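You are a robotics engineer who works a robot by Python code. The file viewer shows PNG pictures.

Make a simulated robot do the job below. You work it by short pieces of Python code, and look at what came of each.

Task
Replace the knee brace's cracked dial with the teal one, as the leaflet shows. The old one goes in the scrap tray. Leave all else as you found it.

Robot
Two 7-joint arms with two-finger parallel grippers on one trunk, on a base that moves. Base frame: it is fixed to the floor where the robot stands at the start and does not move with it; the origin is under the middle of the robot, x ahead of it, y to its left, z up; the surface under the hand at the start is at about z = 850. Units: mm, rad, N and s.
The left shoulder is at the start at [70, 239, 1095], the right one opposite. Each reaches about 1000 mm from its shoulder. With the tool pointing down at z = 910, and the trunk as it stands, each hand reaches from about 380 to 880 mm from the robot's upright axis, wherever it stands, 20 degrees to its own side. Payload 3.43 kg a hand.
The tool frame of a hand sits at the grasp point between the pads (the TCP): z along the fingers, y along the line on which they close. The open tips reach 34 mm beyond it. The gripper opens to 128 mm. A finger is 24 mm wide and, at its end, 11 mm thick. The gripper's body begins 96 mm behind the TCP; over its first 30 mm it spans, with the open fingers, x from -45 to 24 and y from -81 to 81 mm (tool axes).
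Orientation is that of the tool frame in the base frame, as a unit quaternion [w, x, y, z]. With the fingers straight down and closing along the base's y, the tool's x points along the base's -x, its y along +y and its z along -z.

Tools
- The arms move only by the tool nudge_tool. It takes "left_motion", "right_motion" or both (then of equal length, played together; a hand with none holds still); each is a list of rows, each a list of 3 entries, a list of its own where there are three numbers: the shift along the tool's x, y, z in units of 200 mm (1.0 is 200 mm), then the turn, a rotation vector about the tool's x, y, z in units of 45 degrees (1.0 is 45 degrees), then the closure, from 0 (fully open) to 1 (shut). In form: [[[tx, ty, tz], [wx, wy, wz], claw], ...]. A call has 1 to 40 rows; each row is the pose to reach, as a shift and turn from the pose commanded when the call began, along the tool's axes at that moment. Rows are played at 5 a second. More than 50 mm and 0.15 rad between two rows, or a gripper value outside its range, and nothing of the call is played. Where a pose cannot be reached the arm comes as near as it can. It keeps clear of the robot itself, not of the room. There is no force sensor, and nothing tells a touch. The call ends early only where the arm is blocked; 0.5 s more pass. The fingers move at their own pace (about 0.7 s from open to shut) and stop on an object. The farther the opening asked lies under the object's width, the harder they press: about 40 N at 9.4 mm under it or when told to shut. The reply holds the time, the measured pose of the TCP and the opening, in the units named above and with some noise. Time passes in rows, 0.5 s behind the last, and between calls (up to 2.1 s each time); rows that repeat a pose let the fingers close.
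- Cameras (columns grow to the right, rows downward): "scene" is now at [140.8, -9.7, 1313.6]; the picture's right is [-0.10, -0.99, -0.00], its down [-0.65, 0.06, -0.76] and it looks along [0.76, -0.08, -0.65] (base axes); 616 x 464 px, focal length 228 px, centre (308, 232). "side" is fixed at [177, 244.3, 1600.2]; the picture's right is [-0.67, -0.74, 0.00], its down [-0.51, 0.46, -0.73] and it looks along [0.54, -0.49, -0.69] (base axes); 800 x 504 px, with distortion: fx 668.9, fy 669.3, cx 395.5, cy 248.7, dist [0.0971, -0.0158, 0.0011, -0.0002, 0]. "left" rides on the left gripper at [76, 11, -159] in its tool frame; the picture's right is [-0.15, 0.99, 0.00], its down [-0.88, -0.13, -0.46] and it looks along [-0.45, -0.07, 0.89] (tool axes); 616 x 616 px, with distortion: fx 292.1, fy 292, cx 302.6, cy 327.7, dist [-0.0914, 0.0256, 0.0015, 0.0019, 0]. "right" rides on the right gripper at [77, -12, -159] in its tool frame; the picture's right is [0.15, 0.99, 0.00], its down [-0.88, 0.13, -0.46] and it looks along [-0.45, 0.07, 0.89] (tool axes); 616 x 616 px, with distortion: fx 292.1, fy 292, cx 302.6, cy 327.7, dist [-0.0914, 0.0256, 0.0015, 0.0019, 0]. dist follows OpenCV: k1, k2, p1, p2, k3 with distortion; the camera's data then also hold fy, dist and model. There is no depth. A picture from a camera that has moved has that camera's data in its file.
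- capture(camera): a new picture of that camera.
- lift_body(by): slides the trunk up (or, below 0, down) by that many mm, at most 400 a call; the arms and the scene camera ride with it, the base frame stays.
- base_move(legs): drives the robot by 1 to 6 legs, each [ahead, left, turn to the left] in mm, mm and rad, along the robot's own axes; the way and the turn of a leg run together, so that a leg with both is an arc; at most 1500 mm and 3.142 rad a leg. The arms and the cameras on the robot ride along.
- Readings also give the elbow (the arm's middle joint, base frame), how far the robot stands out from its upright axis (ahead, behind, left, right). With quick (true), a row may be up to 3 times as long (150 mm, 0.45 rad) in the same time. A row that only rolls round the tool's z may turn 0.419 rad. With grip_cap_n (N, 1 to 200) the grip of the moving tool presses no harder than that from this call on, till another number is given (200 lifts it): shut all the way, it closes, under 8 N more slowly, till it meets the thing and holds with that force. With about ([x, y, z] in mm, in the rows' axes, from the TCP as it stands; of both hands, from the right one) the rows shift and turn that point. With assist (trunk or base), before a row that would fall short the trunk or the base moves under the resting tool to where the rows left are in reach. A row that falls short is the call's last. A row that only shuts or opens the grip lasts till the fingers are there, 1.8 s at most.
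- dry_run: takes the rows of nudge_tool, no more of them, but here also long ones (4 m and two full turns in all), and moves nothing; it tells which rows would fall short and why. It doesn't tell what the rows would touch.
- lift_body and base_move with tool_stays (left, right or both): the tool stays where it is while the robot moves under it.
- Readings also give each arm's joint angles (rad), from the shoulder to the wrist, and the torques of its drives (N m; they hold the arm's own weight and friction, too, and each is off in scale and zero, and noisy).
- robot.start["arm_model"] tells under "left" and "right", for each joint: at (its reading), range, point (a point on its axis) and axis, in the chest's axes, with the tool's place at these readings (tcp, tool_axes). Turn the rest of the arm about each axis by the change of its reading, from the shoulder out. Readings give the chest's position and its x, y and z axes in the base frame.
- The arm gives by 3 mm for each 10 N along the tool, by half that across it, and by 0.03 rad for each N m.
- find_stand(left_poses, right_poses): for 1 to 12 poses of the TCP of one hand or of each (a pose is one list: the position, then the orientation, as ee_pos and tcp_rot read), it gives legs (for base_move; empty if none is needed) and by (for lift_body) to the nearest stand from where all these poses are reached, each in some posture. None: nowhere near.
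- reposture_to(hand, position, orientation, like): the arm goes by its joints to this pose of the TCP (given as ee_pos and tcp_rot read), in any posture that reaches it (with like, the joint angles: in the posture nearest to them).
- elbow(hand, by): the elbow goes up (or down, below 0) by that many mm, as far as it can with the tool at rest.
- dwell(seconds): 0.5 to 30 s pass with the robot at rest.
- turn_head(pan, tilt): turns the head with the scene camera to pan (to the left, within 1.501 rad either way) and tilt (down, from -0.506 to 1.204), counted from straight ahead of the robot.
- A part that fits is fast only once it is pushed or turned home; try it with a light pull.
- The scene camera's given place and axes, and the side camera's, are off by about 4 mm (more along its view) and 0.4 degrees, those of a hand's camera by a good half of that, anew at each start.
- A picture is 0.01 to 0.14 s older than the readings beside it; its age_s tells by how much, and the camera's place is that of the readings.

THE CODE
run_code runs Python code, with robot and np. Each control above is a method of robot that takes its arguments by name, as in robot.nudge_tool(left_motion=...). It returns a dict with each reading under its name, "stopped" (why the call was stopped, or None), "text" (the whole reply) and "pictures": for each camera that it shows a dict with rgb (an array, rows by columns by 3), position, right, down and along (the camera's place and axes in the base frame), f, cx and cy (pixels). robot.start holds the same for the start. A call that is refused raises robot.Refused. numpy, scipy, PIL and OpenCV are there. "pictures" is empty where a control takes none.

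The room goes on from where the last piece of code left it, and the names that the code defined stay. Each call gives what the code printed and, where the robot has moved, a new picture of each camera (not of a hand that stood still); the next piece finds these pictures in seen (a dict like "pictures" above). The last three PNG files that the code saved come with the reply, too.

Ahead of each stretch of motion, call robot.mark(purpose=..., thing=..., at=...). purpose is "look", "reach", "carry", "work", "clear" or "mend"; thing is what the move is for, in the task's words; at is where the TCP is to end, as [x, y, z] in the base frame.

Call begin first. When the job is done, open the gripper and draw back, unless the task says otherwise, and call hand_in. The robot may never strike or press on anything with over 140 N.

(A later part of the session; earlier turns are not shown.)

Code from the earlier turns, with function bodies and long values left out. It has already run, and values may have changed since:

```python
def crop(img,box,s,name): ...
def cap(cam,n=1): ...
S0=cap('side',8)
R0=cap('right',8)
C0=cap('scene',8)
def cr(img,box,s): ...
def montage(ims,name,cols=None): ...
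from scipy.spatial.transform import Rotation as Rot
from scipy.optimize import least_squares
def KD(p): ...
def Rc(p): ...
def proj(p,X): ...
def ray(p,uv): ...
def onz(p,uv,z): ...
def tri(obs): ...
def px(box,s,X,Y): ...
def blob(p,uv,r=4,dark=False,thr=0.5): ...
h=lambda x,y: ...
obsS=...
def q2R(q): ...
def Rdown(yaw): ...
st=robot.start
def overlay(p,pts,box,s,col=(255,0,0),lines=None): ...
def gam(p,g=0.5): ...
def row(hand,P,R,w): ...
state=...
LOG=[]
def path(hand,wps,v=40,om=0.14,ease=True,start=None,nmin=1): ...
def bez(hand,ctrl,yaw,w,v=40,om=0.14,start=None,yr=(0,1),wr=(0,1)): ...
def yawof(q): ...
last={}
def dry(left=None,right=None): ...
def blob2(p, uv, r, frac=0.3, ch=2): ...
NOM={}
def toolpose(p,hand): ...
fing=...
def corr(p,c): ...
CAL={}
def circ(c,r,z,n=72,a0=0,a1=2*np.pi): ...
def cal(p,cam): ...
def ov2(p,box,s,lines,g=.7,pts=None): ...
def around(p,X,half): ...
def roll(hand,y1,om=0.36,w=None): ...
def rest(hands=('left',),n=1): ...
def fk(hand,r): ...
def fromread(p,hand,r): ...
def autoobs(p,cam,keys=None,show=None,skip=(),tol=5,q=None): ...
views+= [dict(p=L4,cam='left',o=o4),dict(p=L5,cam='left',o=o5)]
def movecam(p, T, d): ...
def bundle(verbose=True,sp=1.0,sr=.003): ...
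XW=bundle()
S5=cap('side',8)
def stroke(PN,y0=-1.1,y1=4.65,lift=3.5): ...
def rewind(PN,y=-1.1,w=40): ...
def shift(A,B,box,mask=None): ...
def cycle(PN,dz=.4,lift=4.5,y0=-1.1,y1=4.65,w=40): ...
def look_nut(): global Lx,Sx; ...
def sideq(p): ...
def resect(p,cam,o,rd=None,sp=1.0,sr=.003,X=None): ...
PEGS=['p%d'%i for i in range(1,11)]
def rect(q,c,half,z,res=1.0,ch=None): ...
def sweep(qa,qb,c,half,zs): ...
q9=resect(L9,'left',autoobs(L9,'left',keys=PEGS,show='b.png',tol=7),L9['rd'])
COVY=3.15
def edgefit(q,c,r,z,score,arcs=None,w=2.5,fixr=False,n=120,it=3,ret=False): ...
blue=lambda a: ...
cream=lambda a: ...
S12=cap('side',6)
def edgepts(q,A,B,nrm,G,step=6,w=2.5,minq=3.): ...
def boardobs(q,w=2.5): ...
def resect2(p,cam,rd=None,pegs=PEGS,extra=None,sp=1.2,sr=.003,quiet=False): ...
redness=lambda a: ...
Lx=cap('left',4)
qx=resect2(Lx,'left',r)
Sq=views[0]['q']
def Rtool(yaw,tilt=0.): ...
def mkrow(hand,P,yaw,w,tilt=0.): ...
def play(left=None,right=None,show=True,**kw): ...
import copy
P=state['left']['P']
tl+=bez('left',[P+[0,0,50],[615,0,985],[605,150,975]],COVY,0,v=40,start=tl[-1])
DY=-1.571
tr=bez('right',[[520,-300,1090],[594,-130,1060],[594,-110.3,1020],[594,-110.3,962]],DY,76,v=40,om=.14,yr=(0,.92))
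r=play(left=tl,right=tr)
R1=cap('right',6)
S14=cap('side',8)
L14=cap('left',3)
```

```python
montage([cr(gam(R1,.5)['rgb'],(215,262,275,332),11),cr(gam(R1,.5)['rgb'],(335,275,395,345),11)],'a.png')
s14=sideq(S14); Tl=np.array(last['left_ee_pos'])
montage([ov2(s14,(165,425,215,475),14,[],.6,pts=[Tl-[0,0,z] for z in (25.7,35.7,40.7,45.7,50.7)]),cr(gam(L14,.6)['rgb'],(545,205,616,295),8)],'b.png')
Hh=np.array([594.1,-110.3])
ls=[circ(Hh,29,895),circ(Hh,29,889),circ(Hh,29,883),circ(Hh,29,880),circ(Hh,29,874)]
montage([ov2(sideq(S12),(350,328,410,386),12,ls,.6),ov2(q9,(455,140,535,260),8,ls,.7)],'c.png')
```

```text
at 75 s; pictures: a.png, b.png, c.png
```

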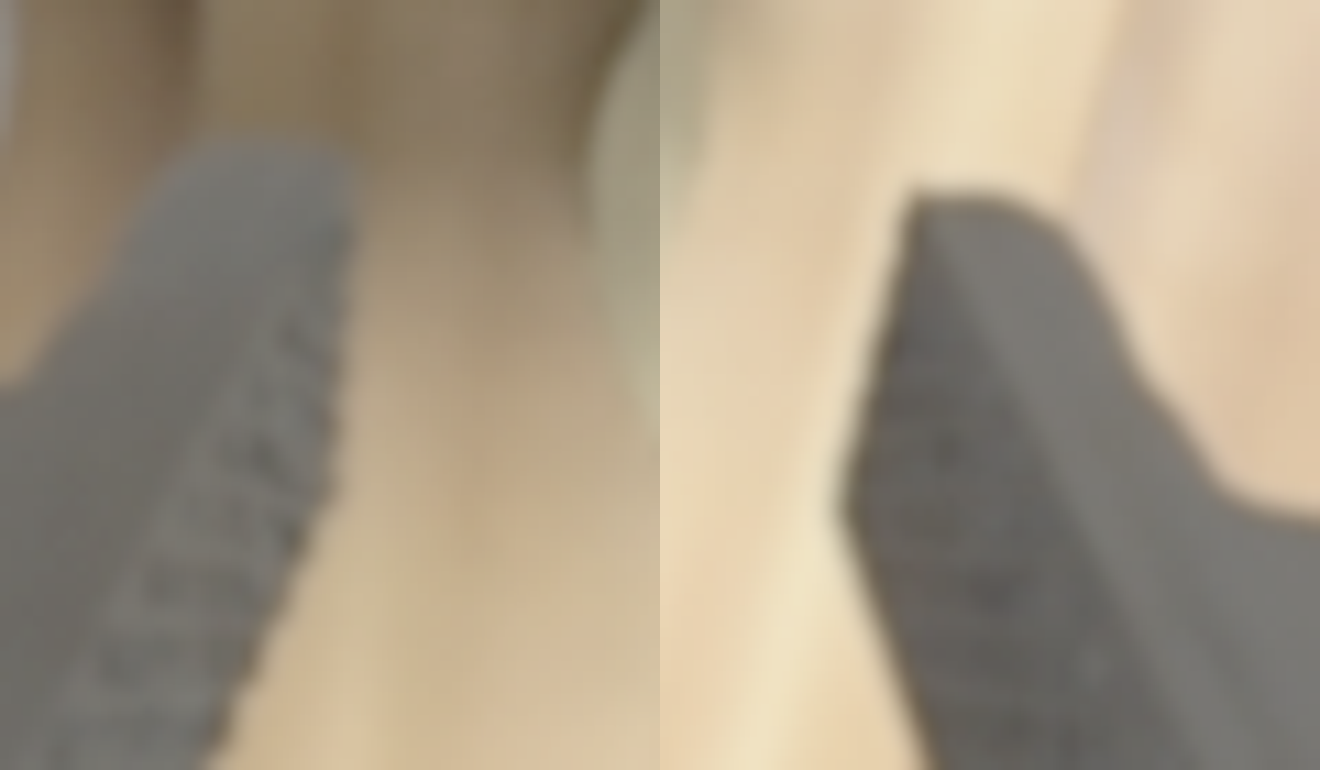

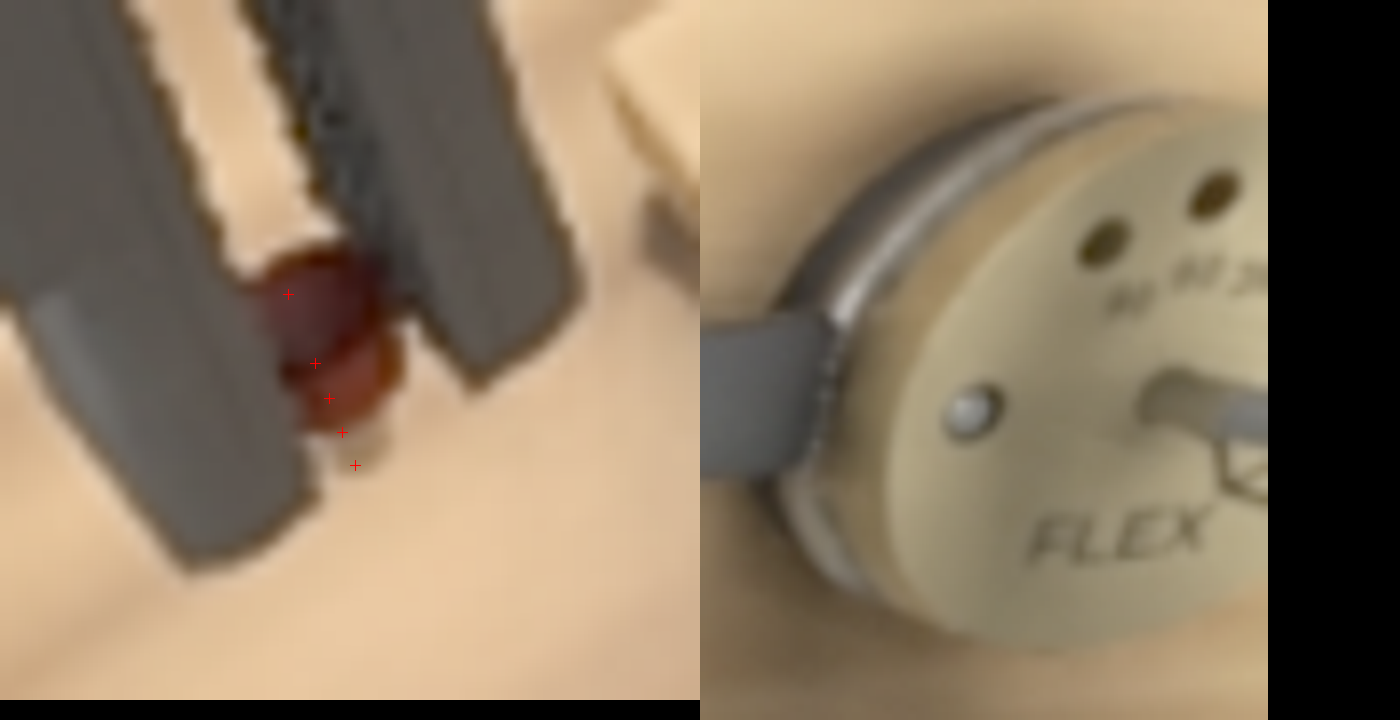

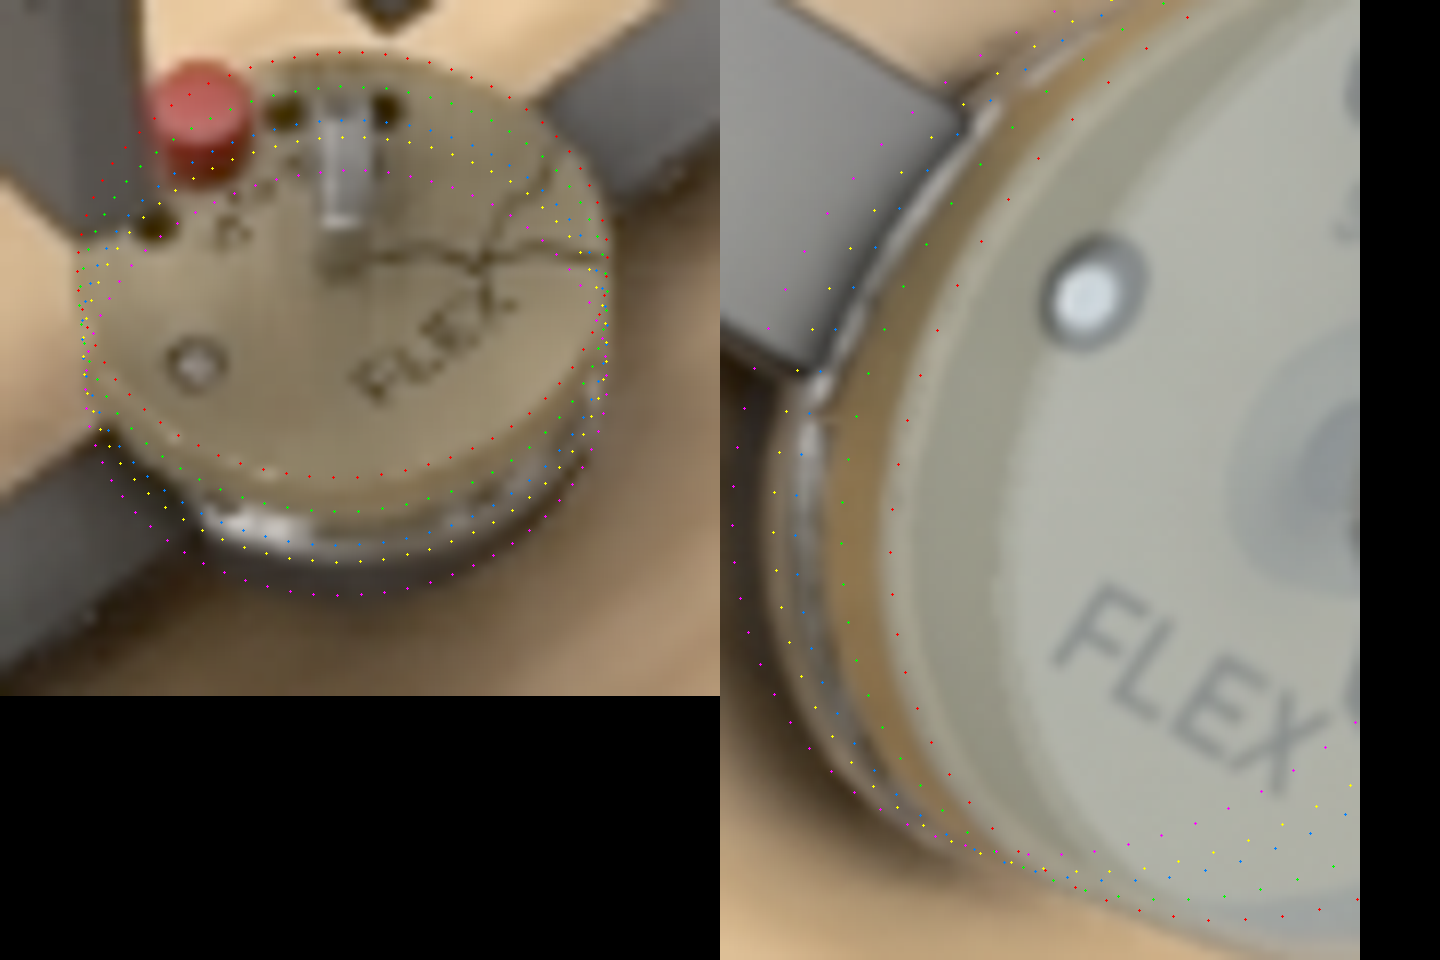

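```python
fing+=[('right',75.9,-1,1,px((215,262),11,363,162)),('right',75.9,-1,-1,px((215,262),11,335,490)),('right',75.9,1,1,px((335,275),11,250,187)),('right',75.9,1,-1,px((335,275),11,176,507))]
FG=[11.17,33.48,0.9]
def handeye(cam,vs,verbose=True):
    obs=[]
    for p in vs:
        q=resect2(p,cam,p.get('rd'),quiet=True); E=boardobs(q,2); o=autoobs(p,cam,keys=PEGS,tol=1.5,q=q); T,R=toolpose(p,cam)
        obs.append((p,T,R,np.array([e[1] for e in E]),np.array([e[2] for e in E]),np.array([e[3] for e in E]),np.array([XW[k] for k in o]).reshape(-1,3),np.array(list(o.values())).reshape(-1,2)))
    sc=np.array([1,1,1,.001,.001,.001])
    def f(x):
        C=x[:6]*sc; out=[C/np.array([2,2,3,.004,.004,.004])]
        for hd,w,sy,sx,uv in fing:
            if hd==cam: out.append((proj(corr(NOM[hd],C),[sx*FG[0],sy*(w/2+FG[2]),FG[1]])[0]-uv)/.4)
        for i,(p,T,R,EP,EU,EN,W,U) in enumerate(obs):
            d=x[6+6*i:12+6*i]*sc; q=corr(movecam(p,T,d),C); out+=[((proj(q,EP)-EU)*EN).sum(1)/.8,d/np.array([1.2]*3+[.003]*3)]
            if len(W): out.append(((proj(q,W)-U)/.6).ravel())
            rd=p.get('rd')
            if rd: out+=[(T+d[:3]-rd[cam+'_ee_pos'])/1.2,(Rot.from_rotvec(d[3:])*R*q2R(rd[cam+'_tcp_rot']).inv()).as_rotvec()/.003]
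        return np.concatenate(out)
    s=least_squares(f,np.r_[CAL[cam]/sc,np.zeros(6*len(vs))],loss='soft_l1'); print('old',CAL[cam]/sc,'new',s.x[:6]); CAL[cam]=s.x[:6]*sc
    print('finger res',np.round([proj(corr(NOM[hd],CAL[cam]),[sx*FG[0],sy*(w/2+FG[2]),FG[1]])[0]-uv for hd,w,sy,sx,uv in fing if hd==cam],1).tolist())
R0['rd']=st
handeye('right',[R0,R1])
qr0=resect2(R0,'right',st); qr1=resect2(R1,'right',R1['rd'])
def holes(q,z,guess,r=3.2):
    out={}
    for k,g in guess.items():
        uv=proj(q,[g[0],g[1],z])[0]; dep=(np.r_[g[:2],z]-q['position'])@q['along']; rr=r*q['f']/dep+1
        u=blob(q,uv,r=rr,dark=True,thr=.4); out[k]=onz(q,u,z)[0][:2]
    return out
def ang(v): return np.degrees(np.arctan2(v[1],v[0]))
HG={'90':(611.3,-98),'60':(615.3,-108.3),'30':(613.5,-118.7),'0':(606.6,-127)}
hs=holes(qr1,895,HG); print(hs); print('stud',onz(qr1,px((235,220),6,414,447),921.5),'peg',onz(qr1,px((235,220),6,441,231),894.5))
```

```text
old [1.61 1.28 0.94 0.57 0.14 1.64] new [1.04 1.47 0.45 0.65 2.46 2.25]
finger res [[0.3, -0.1], [0.3, 0.0], [-0.1, -0.7], [-0.3, -0.1], [-0.8, 0.1], [-0.3, 0.1], [0.5, 0.4], [0.3, -0.2]]
resect 163 8 med 0.16 TCP [ 512.97 -340.83 1116.2 ] cam [ 513.48 -340.2  1116.25] read [512.4, -341.1, 1116.5] yaw -0.0014 axis [-3.1  1.2]
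resect 87 7 med 0.19 TCP [ 591.95 -110.12  965.72] cam [ 592.28 -108.33  964.77] read [591.4, -109.0, 963.1] yaw -1.5665 axis [-5.1 -3.9]
{'90': array([611.27, -99.01]), '60': array([ 615.19, -109.06]), '30': array([ 613.03, -119.81]), '0': array([ 605.95, -128.12])}
stud [[ 593.9  -110.22  921.5 ]] peg [[594.31 -89.67 894.5 ]]
at 75 s; pictures: none, as the robot has not moved
```

```python
robot.mark(purpose='reach',thing='cracked dial',at=[594,-110.4,922.5])
PD=np.array([595.4,-110.9,921.0])
r=play(right=path('right',[(PD,DY,68)],v=14))
R2=cap('right',6); R2['rd']=dict(r); qr2=resect2(R2,'right',r); S15=cap('side',6)
montage([cr(gam(R2,.7)['rgb'],(235,235,365,365),6),cr(gam(S15,.6)['rgb'],(335,305,425,395),8)],'a.png',2)
```

```text
right t 76.2 pos [ 594.2 -109.5  922.3] err [-1.2  1.4  1.3] roterr [-0.004, 0.001, -0.004] w 67.7 
   q [1.883, 0.487, -1.834, 1.773, -1.326, 1.41, -0.337] tau [25.14, 0.08, 9.04, -0.59, -0.07, -0.06, -0.16]
resect 61 5 med 0.2 TCP [ 594.26 -109.65  922.48] cam [ 595.59 -108.62  923.13] read [594.2, -109.5, 922.3] yaw -1.5735 axis [-1.1 -3. ]
at 76 s; pictures: scene, right, side, a.png
```

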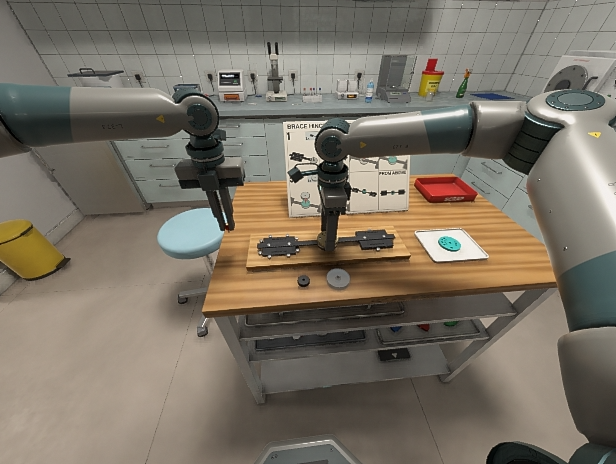

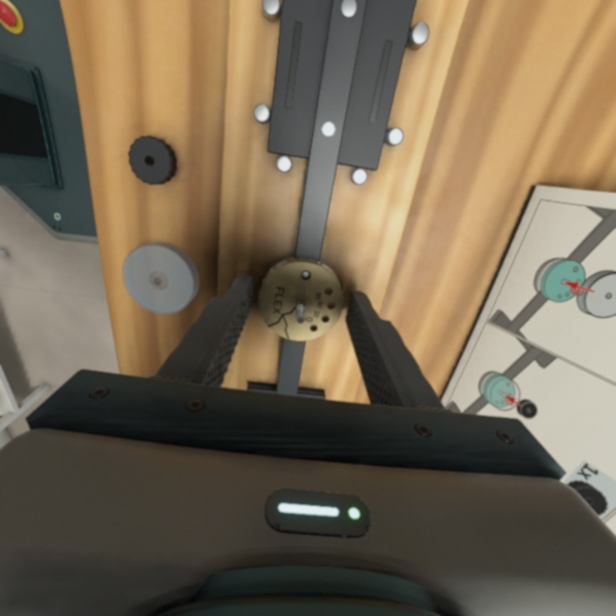

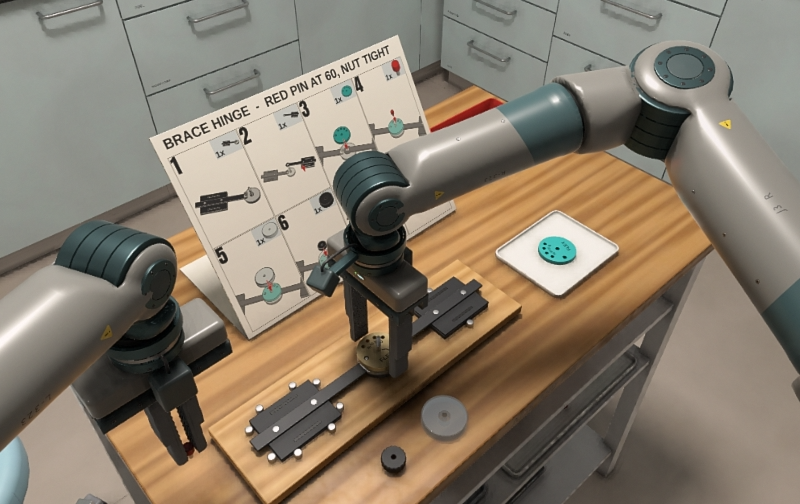

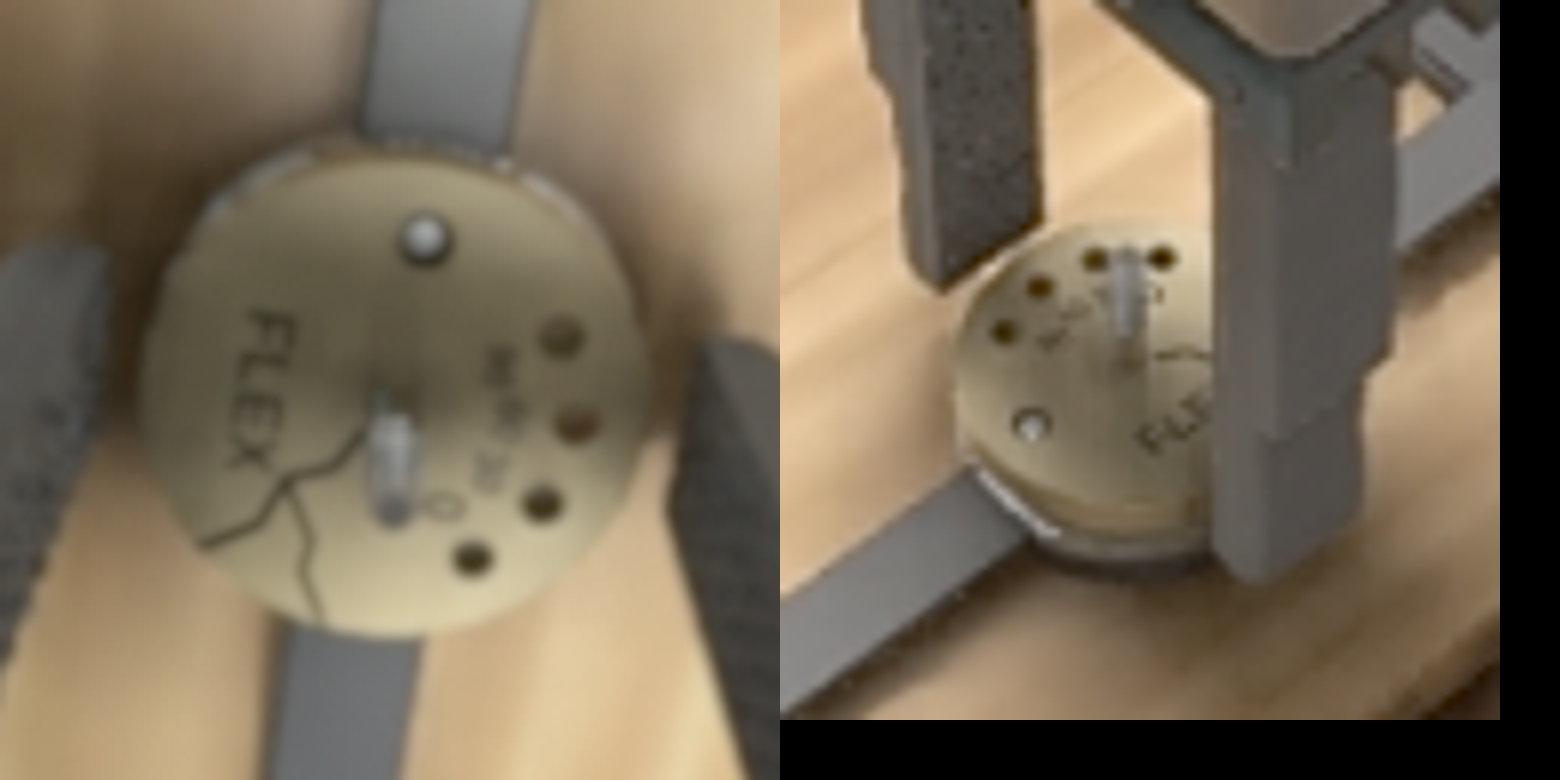

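```python
robot.mark(purpose='work',thing='cracked dial',at=[594,-110,934])
r=play(right=[(PD,DY,0)],grip_cap_n=20)
R3=cap('right',6); R3['rd']=dict(r); qr3=resect2(R3,'right',r)
r=play(right=[(PD+[0,0,z],DY,0) for z in (3,7,12)])
R4=cap('right',6); R4['rd']=dict(r); qr4=resect2(R4,'right',r); Sx=cap('side',6); Lx=cap('left',4)
print({k:np.round(blob2(Sx,obsS[k],4.5,.4)-blob2(S0,obsS[k],4.5,.4),1).tolist() for k in ['r1','r2','r4']})
montage([cr(gam(R3,.7)['rgb'],(245,245,355,355),6),cr(gam(R4,.7)['rgb'],(245,245,355,355),6),cr(gam(Sx,.6)['rgb'],(335,305,425,395),7),cr(gam(Lx,.6)['rgb'],(530,205,616,295),7)],'a.png',2)
```

```text
right t 77.0 pos [ 594.3 -110.   922.1] err [-1.1  0.9  1.1] roterr [-0.004, 0.001, -0.004] w 57.8 
   q [1.883, 0.487, -1.834, 1.772, -1.325, 1.412, -0.339] tau [25.47, -0.12, 9.33, -1.05, 0.1, 0.06, -0.26]
resect 58 5 med 0.1 TCP [ 594.26 -110.12  922.34] cam [ 595.58 -109.1   923.  ] read [594.3, -110.0, 922.1] yaw -1.5730 axis [-1.7 -3.6]
right t 78.1 pos [ 593.6 -109.3  932.9] err [-1.8  1.6 -0.1] roterr [-0.004, 0.001, -0.004] w 57.8 
   q [1.906, 0.487, -1.838, 1.766, -1.302, 1.417, -0.347] tau [26.23, 1.45, 9.15, -1.03, 0.16, 0.34, -0.25]
resect 62 5 med 0.15 TCP [ 594.19 -110.25  933.44] cam [ 594.23 -108.7   933.59] read [593.6, -109.3, 932.9] yaw -1.5731 axis [-2.1 -3.9]
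{'r1': [0.3, -0.1], 'r2': [0.5, 0.1], 'r4': [0.1, -0.1]}
at 78 s; pictures: scene, right, side, a.png
```

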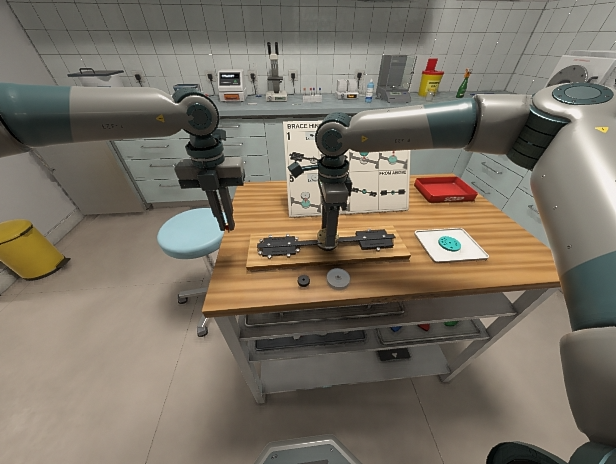

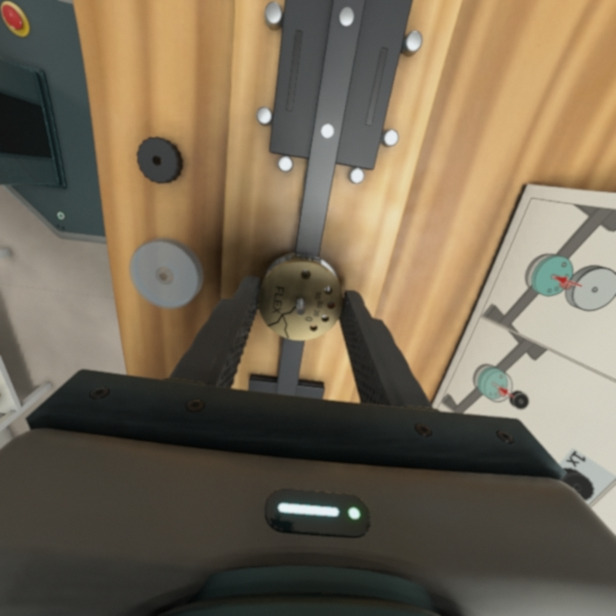

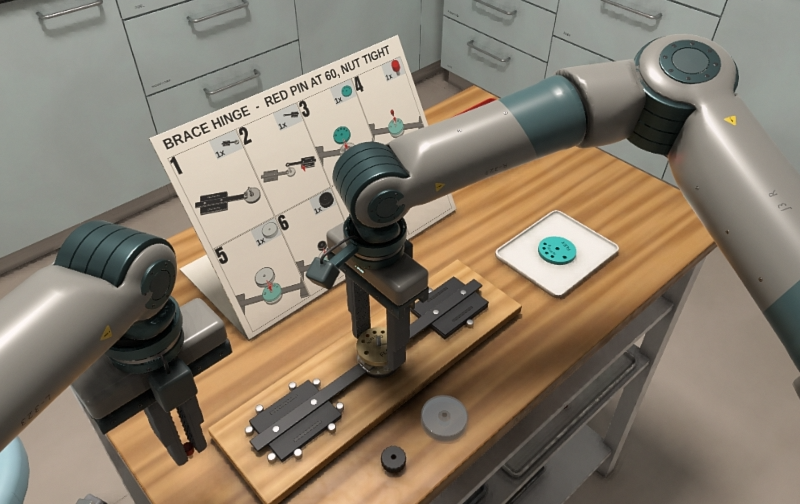

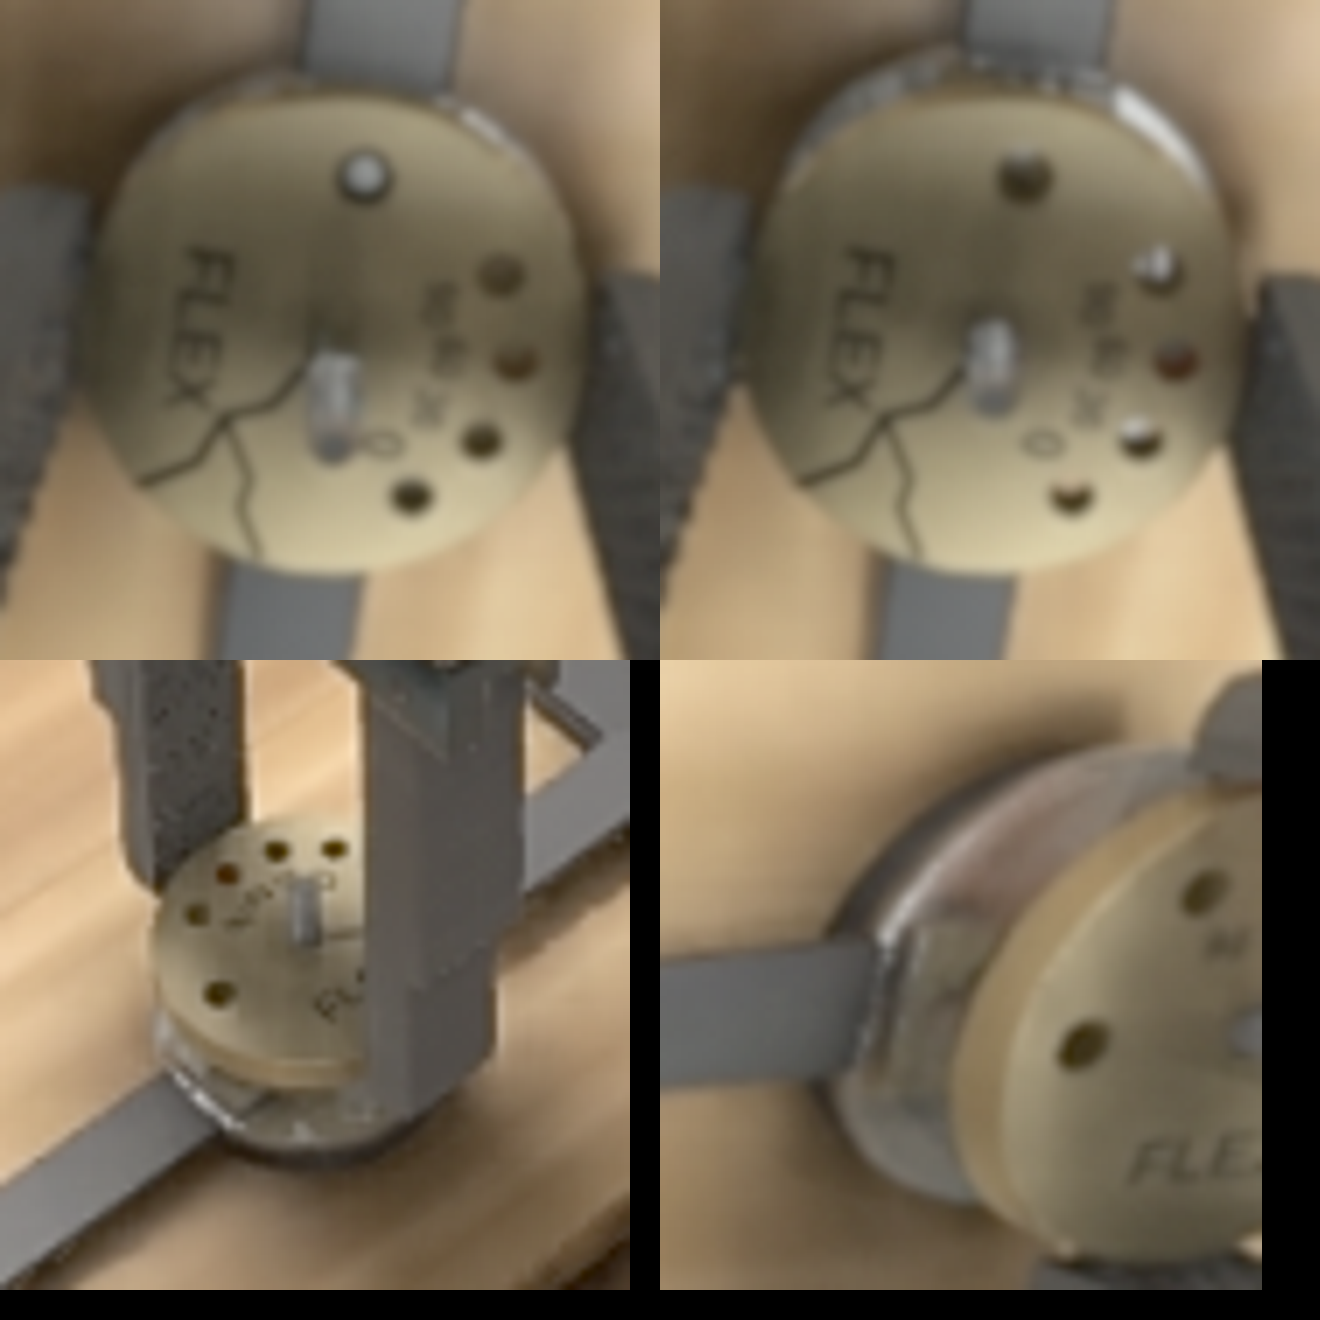

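```python
print([ (z,onz(Sq,px((420,85),8,567,213),z)[0],onz(Sq,px((420,85),8,578,104),z+30)[0]) for z in (851,853,855)])
def withtilt(tr,t0,t1,a=0.,b=1.):
    n=len(tr); return [(P,y,w,t0+(t1-t0)*float(np.clip(((i+1)/n-a)/(b-a),0,1))) for i,(P,y,w) in enumerate(tr)]
SY=-.43
def scrap_path(tl,D=(846,-588)):
    t=np.radians(tl); Rr=Rtool(SY,t); Pd=np.array([D[0],D[1],853+29*np.sin(t)+3.75*np.cos(t)])-Rr.apply([0,0,31.2])
    P=state['right']['P']; tr=[(P+[0,0,z],DY,0,0.) for z in (8,18,29)]
    b=bez('right',[P+[0,0,75],[600,-330,1010],[640,-590,1010],[Pd[0]-10,Pd[1],1000],Pd+[0,0,14]],SY,0,v=42,om=.12,start=tr[-1][:3],yr=(.03,.7))
    return tr+withtilt(b,0,t,.45,.92),Pd,t
for tl in (10,13,16,19):
    tr,Pd,t=scrap_path(tl); print(tl,Pd); dry(right=tr+[(Pd,SY,0,t)])
print(np.array([np.r_[x[0],x[1],x[3]] for x in tr]))
```

```text
[(851, array([ 925.36, -706.3 ,  851.  ]), array([ 927.24, -707.99,  881.  ])), (853, array([ 923.35, -703.77,  853.  ]), array([ 925.14, -705.34,  883.  ])), (855, array([ 921.34, -701.24,  855.  ]), array([ 923.04, -702.7 ,  885.  ]))]
10 [ 841.08 -585.74  892.45]
20 right hand would fall short: row 17, 18, 19, 20 (row 17: joint 7 at its end (1 is at the shoulder); short by 18.0 mm and 0.0 rad; no clear posture reaches the last pose from here; it does with the base 100.0 mm ahead and 0.0 to the left; it does with the tool turned by [-0.227, -0.471, 0.0] rad about the base axes; with assist the robot looks for a place from which the rows are in reach)
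13 [ 839.62 -585.07  893.58]
20 right hand would fall short: row 18, 19, 20 (row 18: joint 7 at its end (1 is at the shoulder); short by 38.0 mm and 0.017 rad; no clear posture reaches the last pose from here; it does with the base 100.0 mm ahead and 0.0 to the left; it does with the tool turned by [-0.227, -0.471, 0.0] rad about the base axes; with assist the robot looks for a place from which the rows are in reach)
16 [ 838.18 -584.41  894.59]
20 right hand would fall short: row 18, 19, 20 (row 18: joint 7 at its end (1 is at the shoulder); short by 6.0 mm and 0.0 rad; no clear posture reaches the last pose from here; it does with the base 100.0 mm ahead and 0.0 to the left; it does with the tool turned by [0.175, -0.489, 0.105] rad about the base axes; with assist the robot looks for a place from which the rows are in reach)
19 [ 836.77 -583.77  895.49]
20 every row is in reach
[[ 595.4  -110.9   941.     -1.57    0.  ]
 [ 595.4  -110.9   951.     -1.57    0.  ]
 [ 595.4  -110.9   962.     -1.57    0.  ]
 [ 595.83 -123.21  977.37   -1.57    0.  ]
 [ 598.29 -162.44  989.73   -1.45    0.  ]
 [ 602.3  -203.12  995.95   -1.34    0.  ]
 [ 607.83 -243.91  999.8    -1.22    0.  ]
 [ 615.02 -284.56 1002.25   -1.11    0.  ]
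 [ 624.06 -324.89 1003.68   -1.      0.  ]
 [ 635.21 -364.7  1004.21   -0.88    0.  ]
 [ 648.81 -403.74 1003.86   -0.77    0.04]
 [ 665.29 -441.63 1002.49   -0.66    0.08]
 [ 685.15 -477.78  999.84   -0.54    0.12]
 [ 708.96 -511.27  995.42   -0.43    0.17]
 [ 737.11 -540.65  988.35   -0.43    0.21]
 [ 769.29 -563.88  977.09   -0.43    0.26]
 [ 803.18 -578.58  958.89   -0.43    0.3 ]
 [ 830.78 -583.63  929.16   -0.43    0.33]
 [ 836.77 -583.77  909.49   -0.43    0.33]]
at 78 s; pictures: scene, side
```

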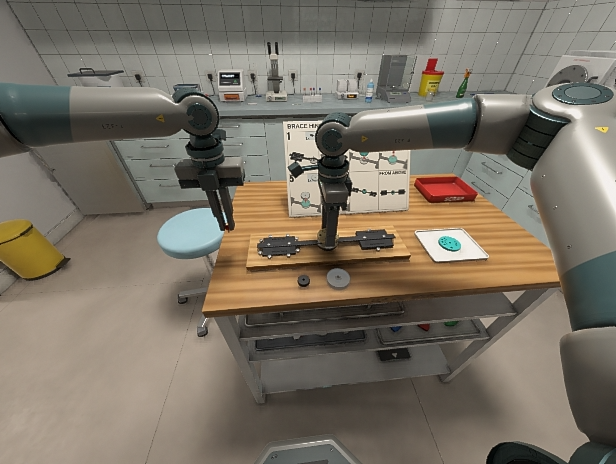

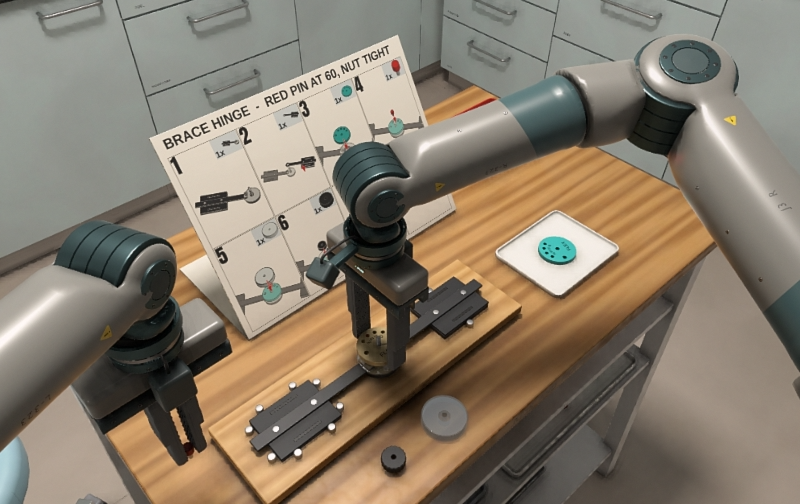

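```python
tr,Pd,t=scrap_path(22,(852,-590)); print(Pd); dry(right=tr+[(Pd,SY,0,t)])
robot.mark(purpose='carry',thing='cracked dial',at=Pd.round(1).tolist())
r=play(right=tr)
R5=cap('right',4); R5['rd']=dict(r); S16=cap('side',8); L15=cap('left',4)
montage([cr(gam(S16,.7)['rgb'],(420,70,580,190),5),cr(gam(S16,.7)['rgb'],(335,305,425,395),7)],'a.png',2)
```

```text
[ 841.38 -585.13  896.27]
20 every row is in reach
right t 83.4 pos [ 838.8 -585.8  912. ] err [-2.58 -0.67  1.73] roterr [0.001, 0.003, 0.003] w 57.8 
   q [1.67, 0.684, -1.721, 0.599, -1.587, 1.225, -2.784] tau [29.27, 0.24, 5.75, 0.6, -0.02, -0.31, -0.2]
at 83 s; pictures: scene, right, side, a.png
```

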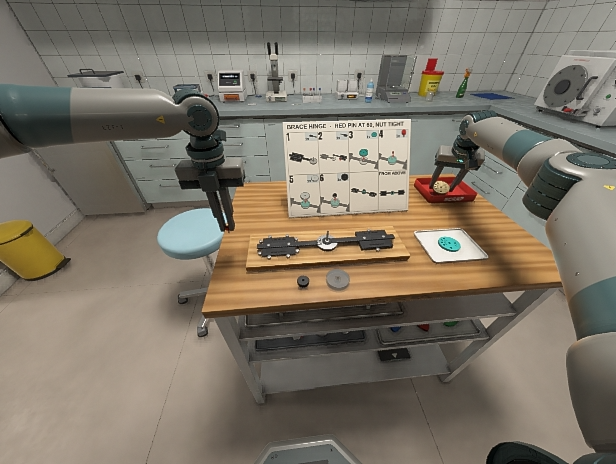

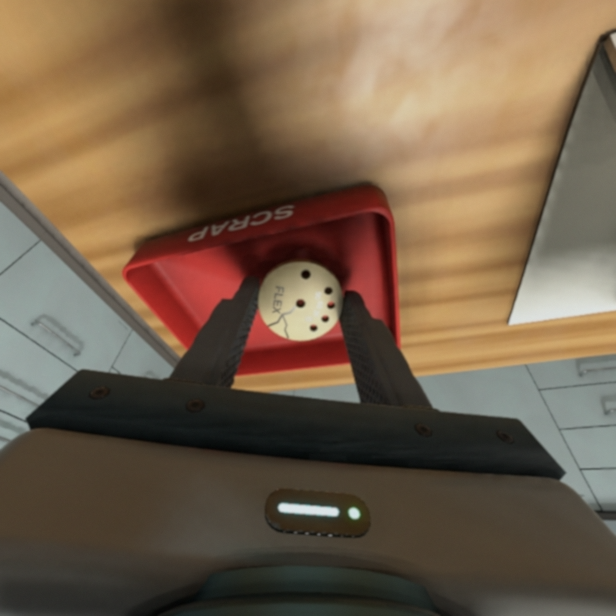

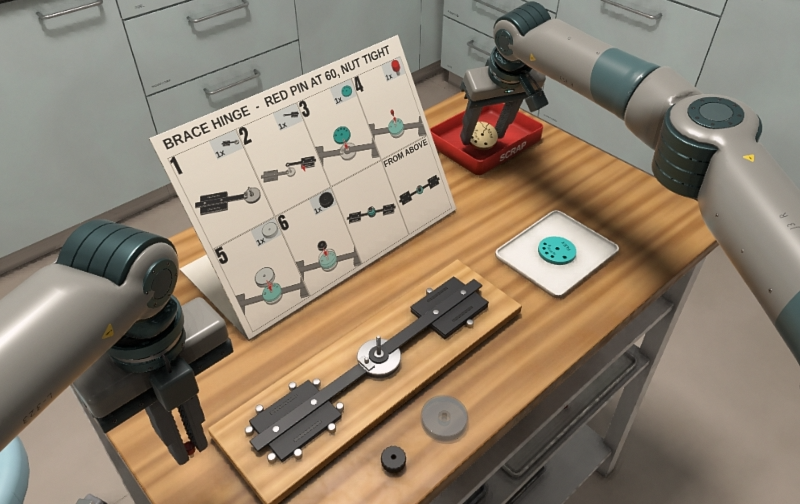

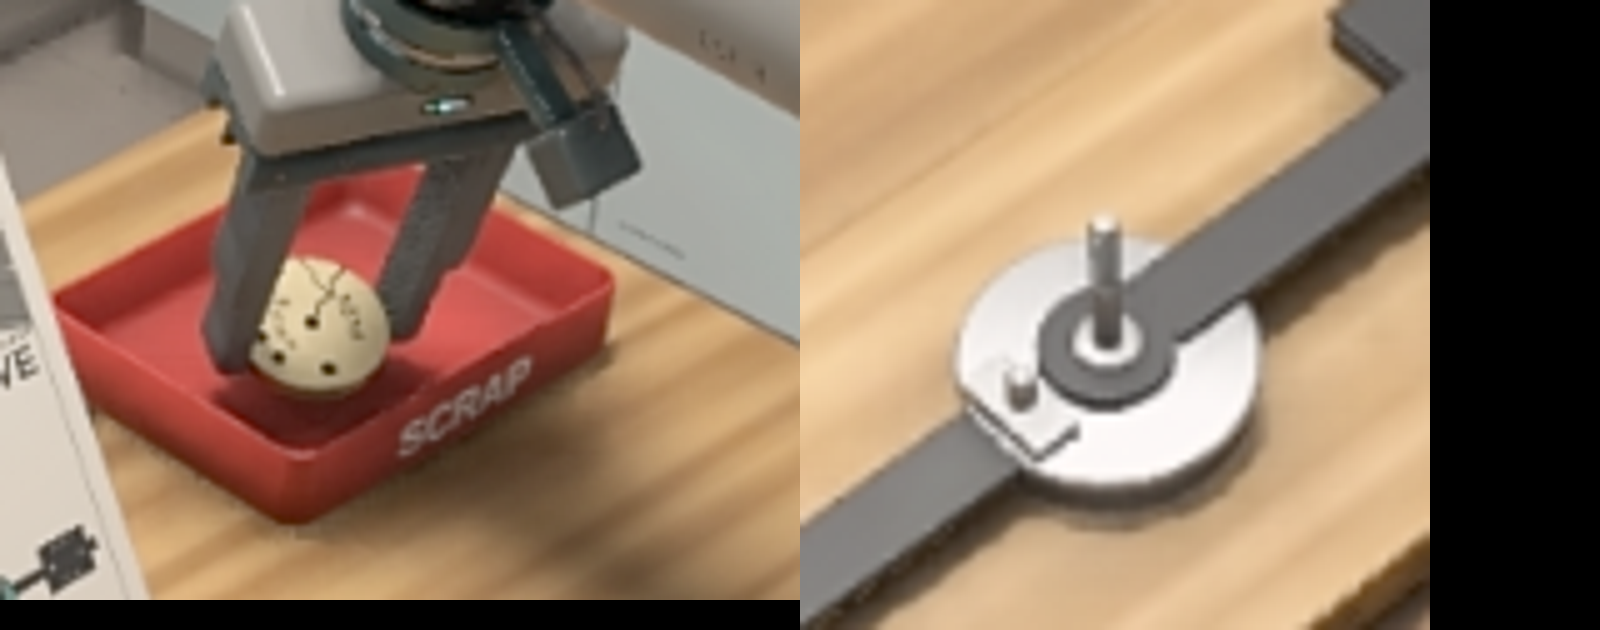

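```python
Pe=Pd+[1,0,-4.5]
r=play(right=[(Pd+[1,0,7],SY,0,t),(Pd+[1,0,1],SY,0,t),(Pd+[1,0,-2.5],SY,0,t),(Pe,SY,0,t)])
robot.mark(purpose='clear',thing='cracked dial',at=[825,-578,940])
r=play(right=[(Pe,SY,62,t),(Pe,SY,68,t)])
R6=cap('right',3); S17=cap('side',4)
TC=XW['tc'][:2]; print('teal angle',ang(XW['tp']-XW['tc']))
TY=DY+np.radians(ang(XW['tp']-XW['tc'])-89.5); print(TY)
montage([cr(gam(S17,.7)['rgb'],(420,70,580,190),5),cr(gam(R6,.7)['rgb'],(230,230,370,370),5)],'a.png',2)
```

```text
right t 84.6 pos [ 841.1 -585.   893.8] err [-1.28  0.13  2.03] roterr [0.001, 0.003, 0.003] w 57.8 
   q [1.642, 0.674, -1.716, 0.578, -1.585, 1.201, -2.789] tau [27.12, -0.1, 4.75, 0.36, -0.04, -0.15, -0.22]
right t 85.4 pos [ 839.4 -585.   893.3] err [-2.98  0.13  1.53] roterr [0.002, -0.004, 0.003] w 68.4 
   q [1.642, 0.689, -1.717, 0.609, -1.59, 1.19, -2.772] tau [28.32, 1.04, 5.55, 0.49, -0.1, -0.38, -0.21]
teal angle 160.30909893842878
-0.33514808315399636
at 85 s; pictures: scene, right, side, a.png
```

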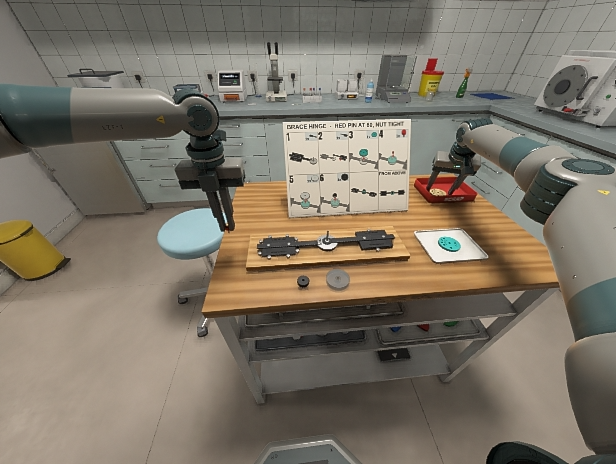

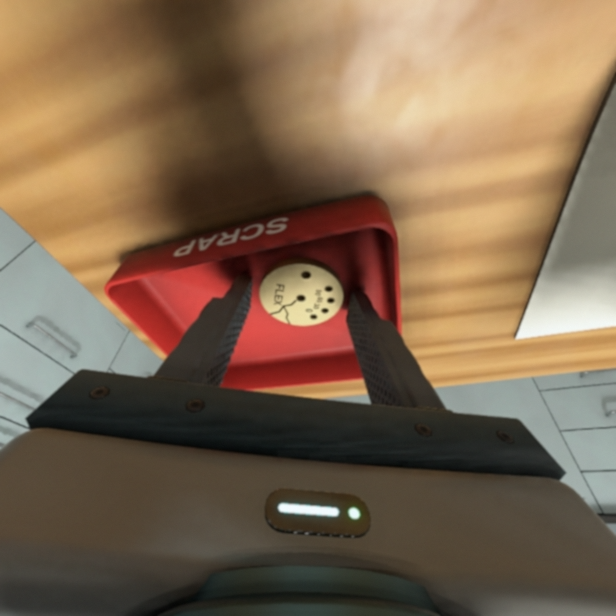

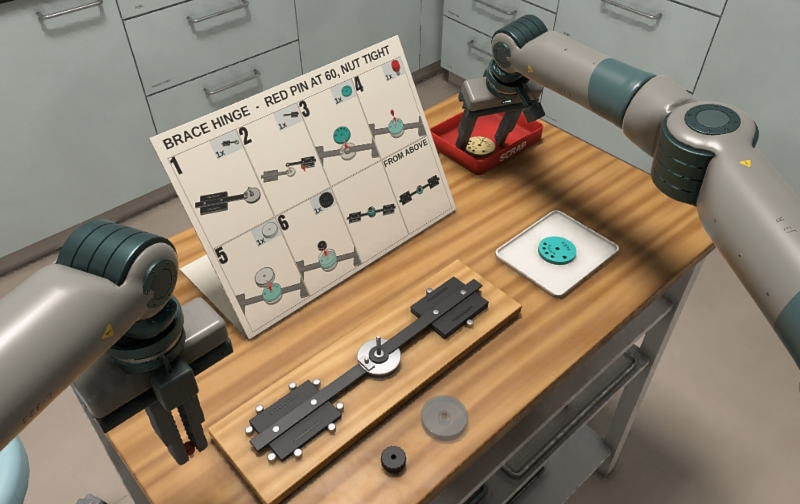

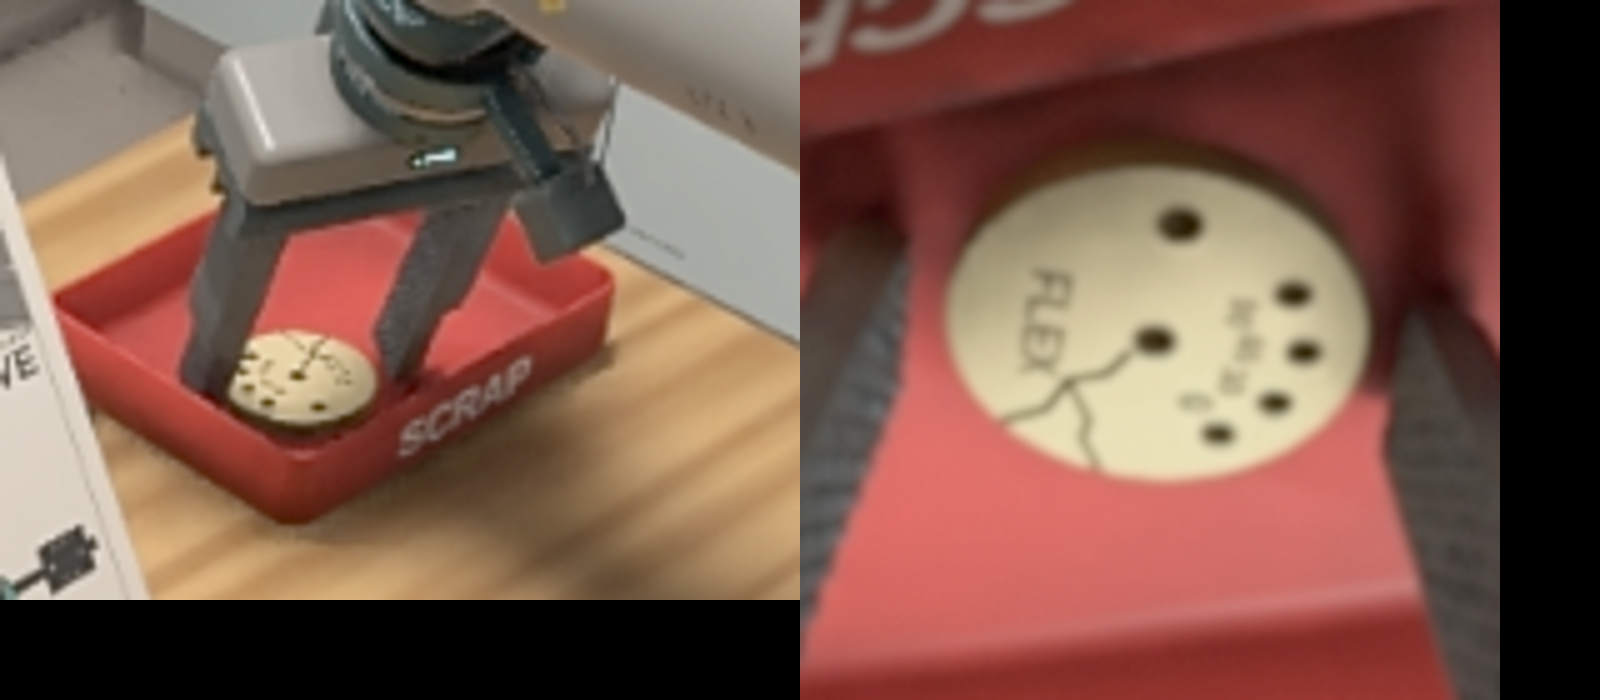

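```python
P=state['right']['P']; PT=np.array([574.3,-469.3,925.])
tr=[(P+[-1,0,10],SY,68,t),(P+[-4,1,32],SY,68,t)]
b=bez('right',[P+[-12,4,100],[720,-545,1000],[PT[0],PT[1],1000],PT],TY,76,v=40,start=tr[-1][:3],yr=(.2,.8),wr=(.3,.7))
tr+=withtilt(b,t,0,.2,.8); print(np.array([np.r_[x[0],x[1],x[3]] for x in tr])); dry(right=tr)
robot.mark(purpose='reach',thing='teal dial',at=[573,-468.4,926])
r=play(right=tr)
R7=cap('right',8); R7['rd']=dict(r); S18=cap('side',4)
montage([cr(gam(R7,1)['rgb'],(245,225,355,335),10)],'a.png',1)
```

```text
[[ 841.38 -585.13  901.77   -0.43    0.38]
 [ 838.38 -584.13  923.77   -0.43    0.38]
 [ 832.89 -582.19  941.76   -0.43    0.38]
 [ 806.81 -572.66  967.02   -0.43    0.38]
 [ 773.58 -559.71  980.04   -0.42    0.32]
 [ 738.92 -545.45  986.47   -0.4     0.26]
 [ 704.02 -530.44  988.57   -0.38    0.19]
 [ 669.32 -514.93  986.92   -0.37    0.13]
 [ 635.24 -499.13  980.98   -0.35    0.06]
 [ 602.91 -483.61  968.52   -0.34    0.  ]
 [ 578.1  -471.25  943.36   -0.34    0.  ]
 [ 574.3  -469.3   925.     -0.34    0.  ]]
12 every row is in reach
right t 89.1 pos [ 574.7 -468.1  926.5] err [0.4 1.2 1.5] roterr [0.002, -0.0, -0.0] w 76.1 
   q [1.868, 1.15, -1.787, 1.717, -1.447, 1.604, -2.25] tau [18.47, -4.79, 9.66, 0.11, 0.02, -0.02, -0.25]
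at 89 s; pictures: scene, right, side, a.png
```

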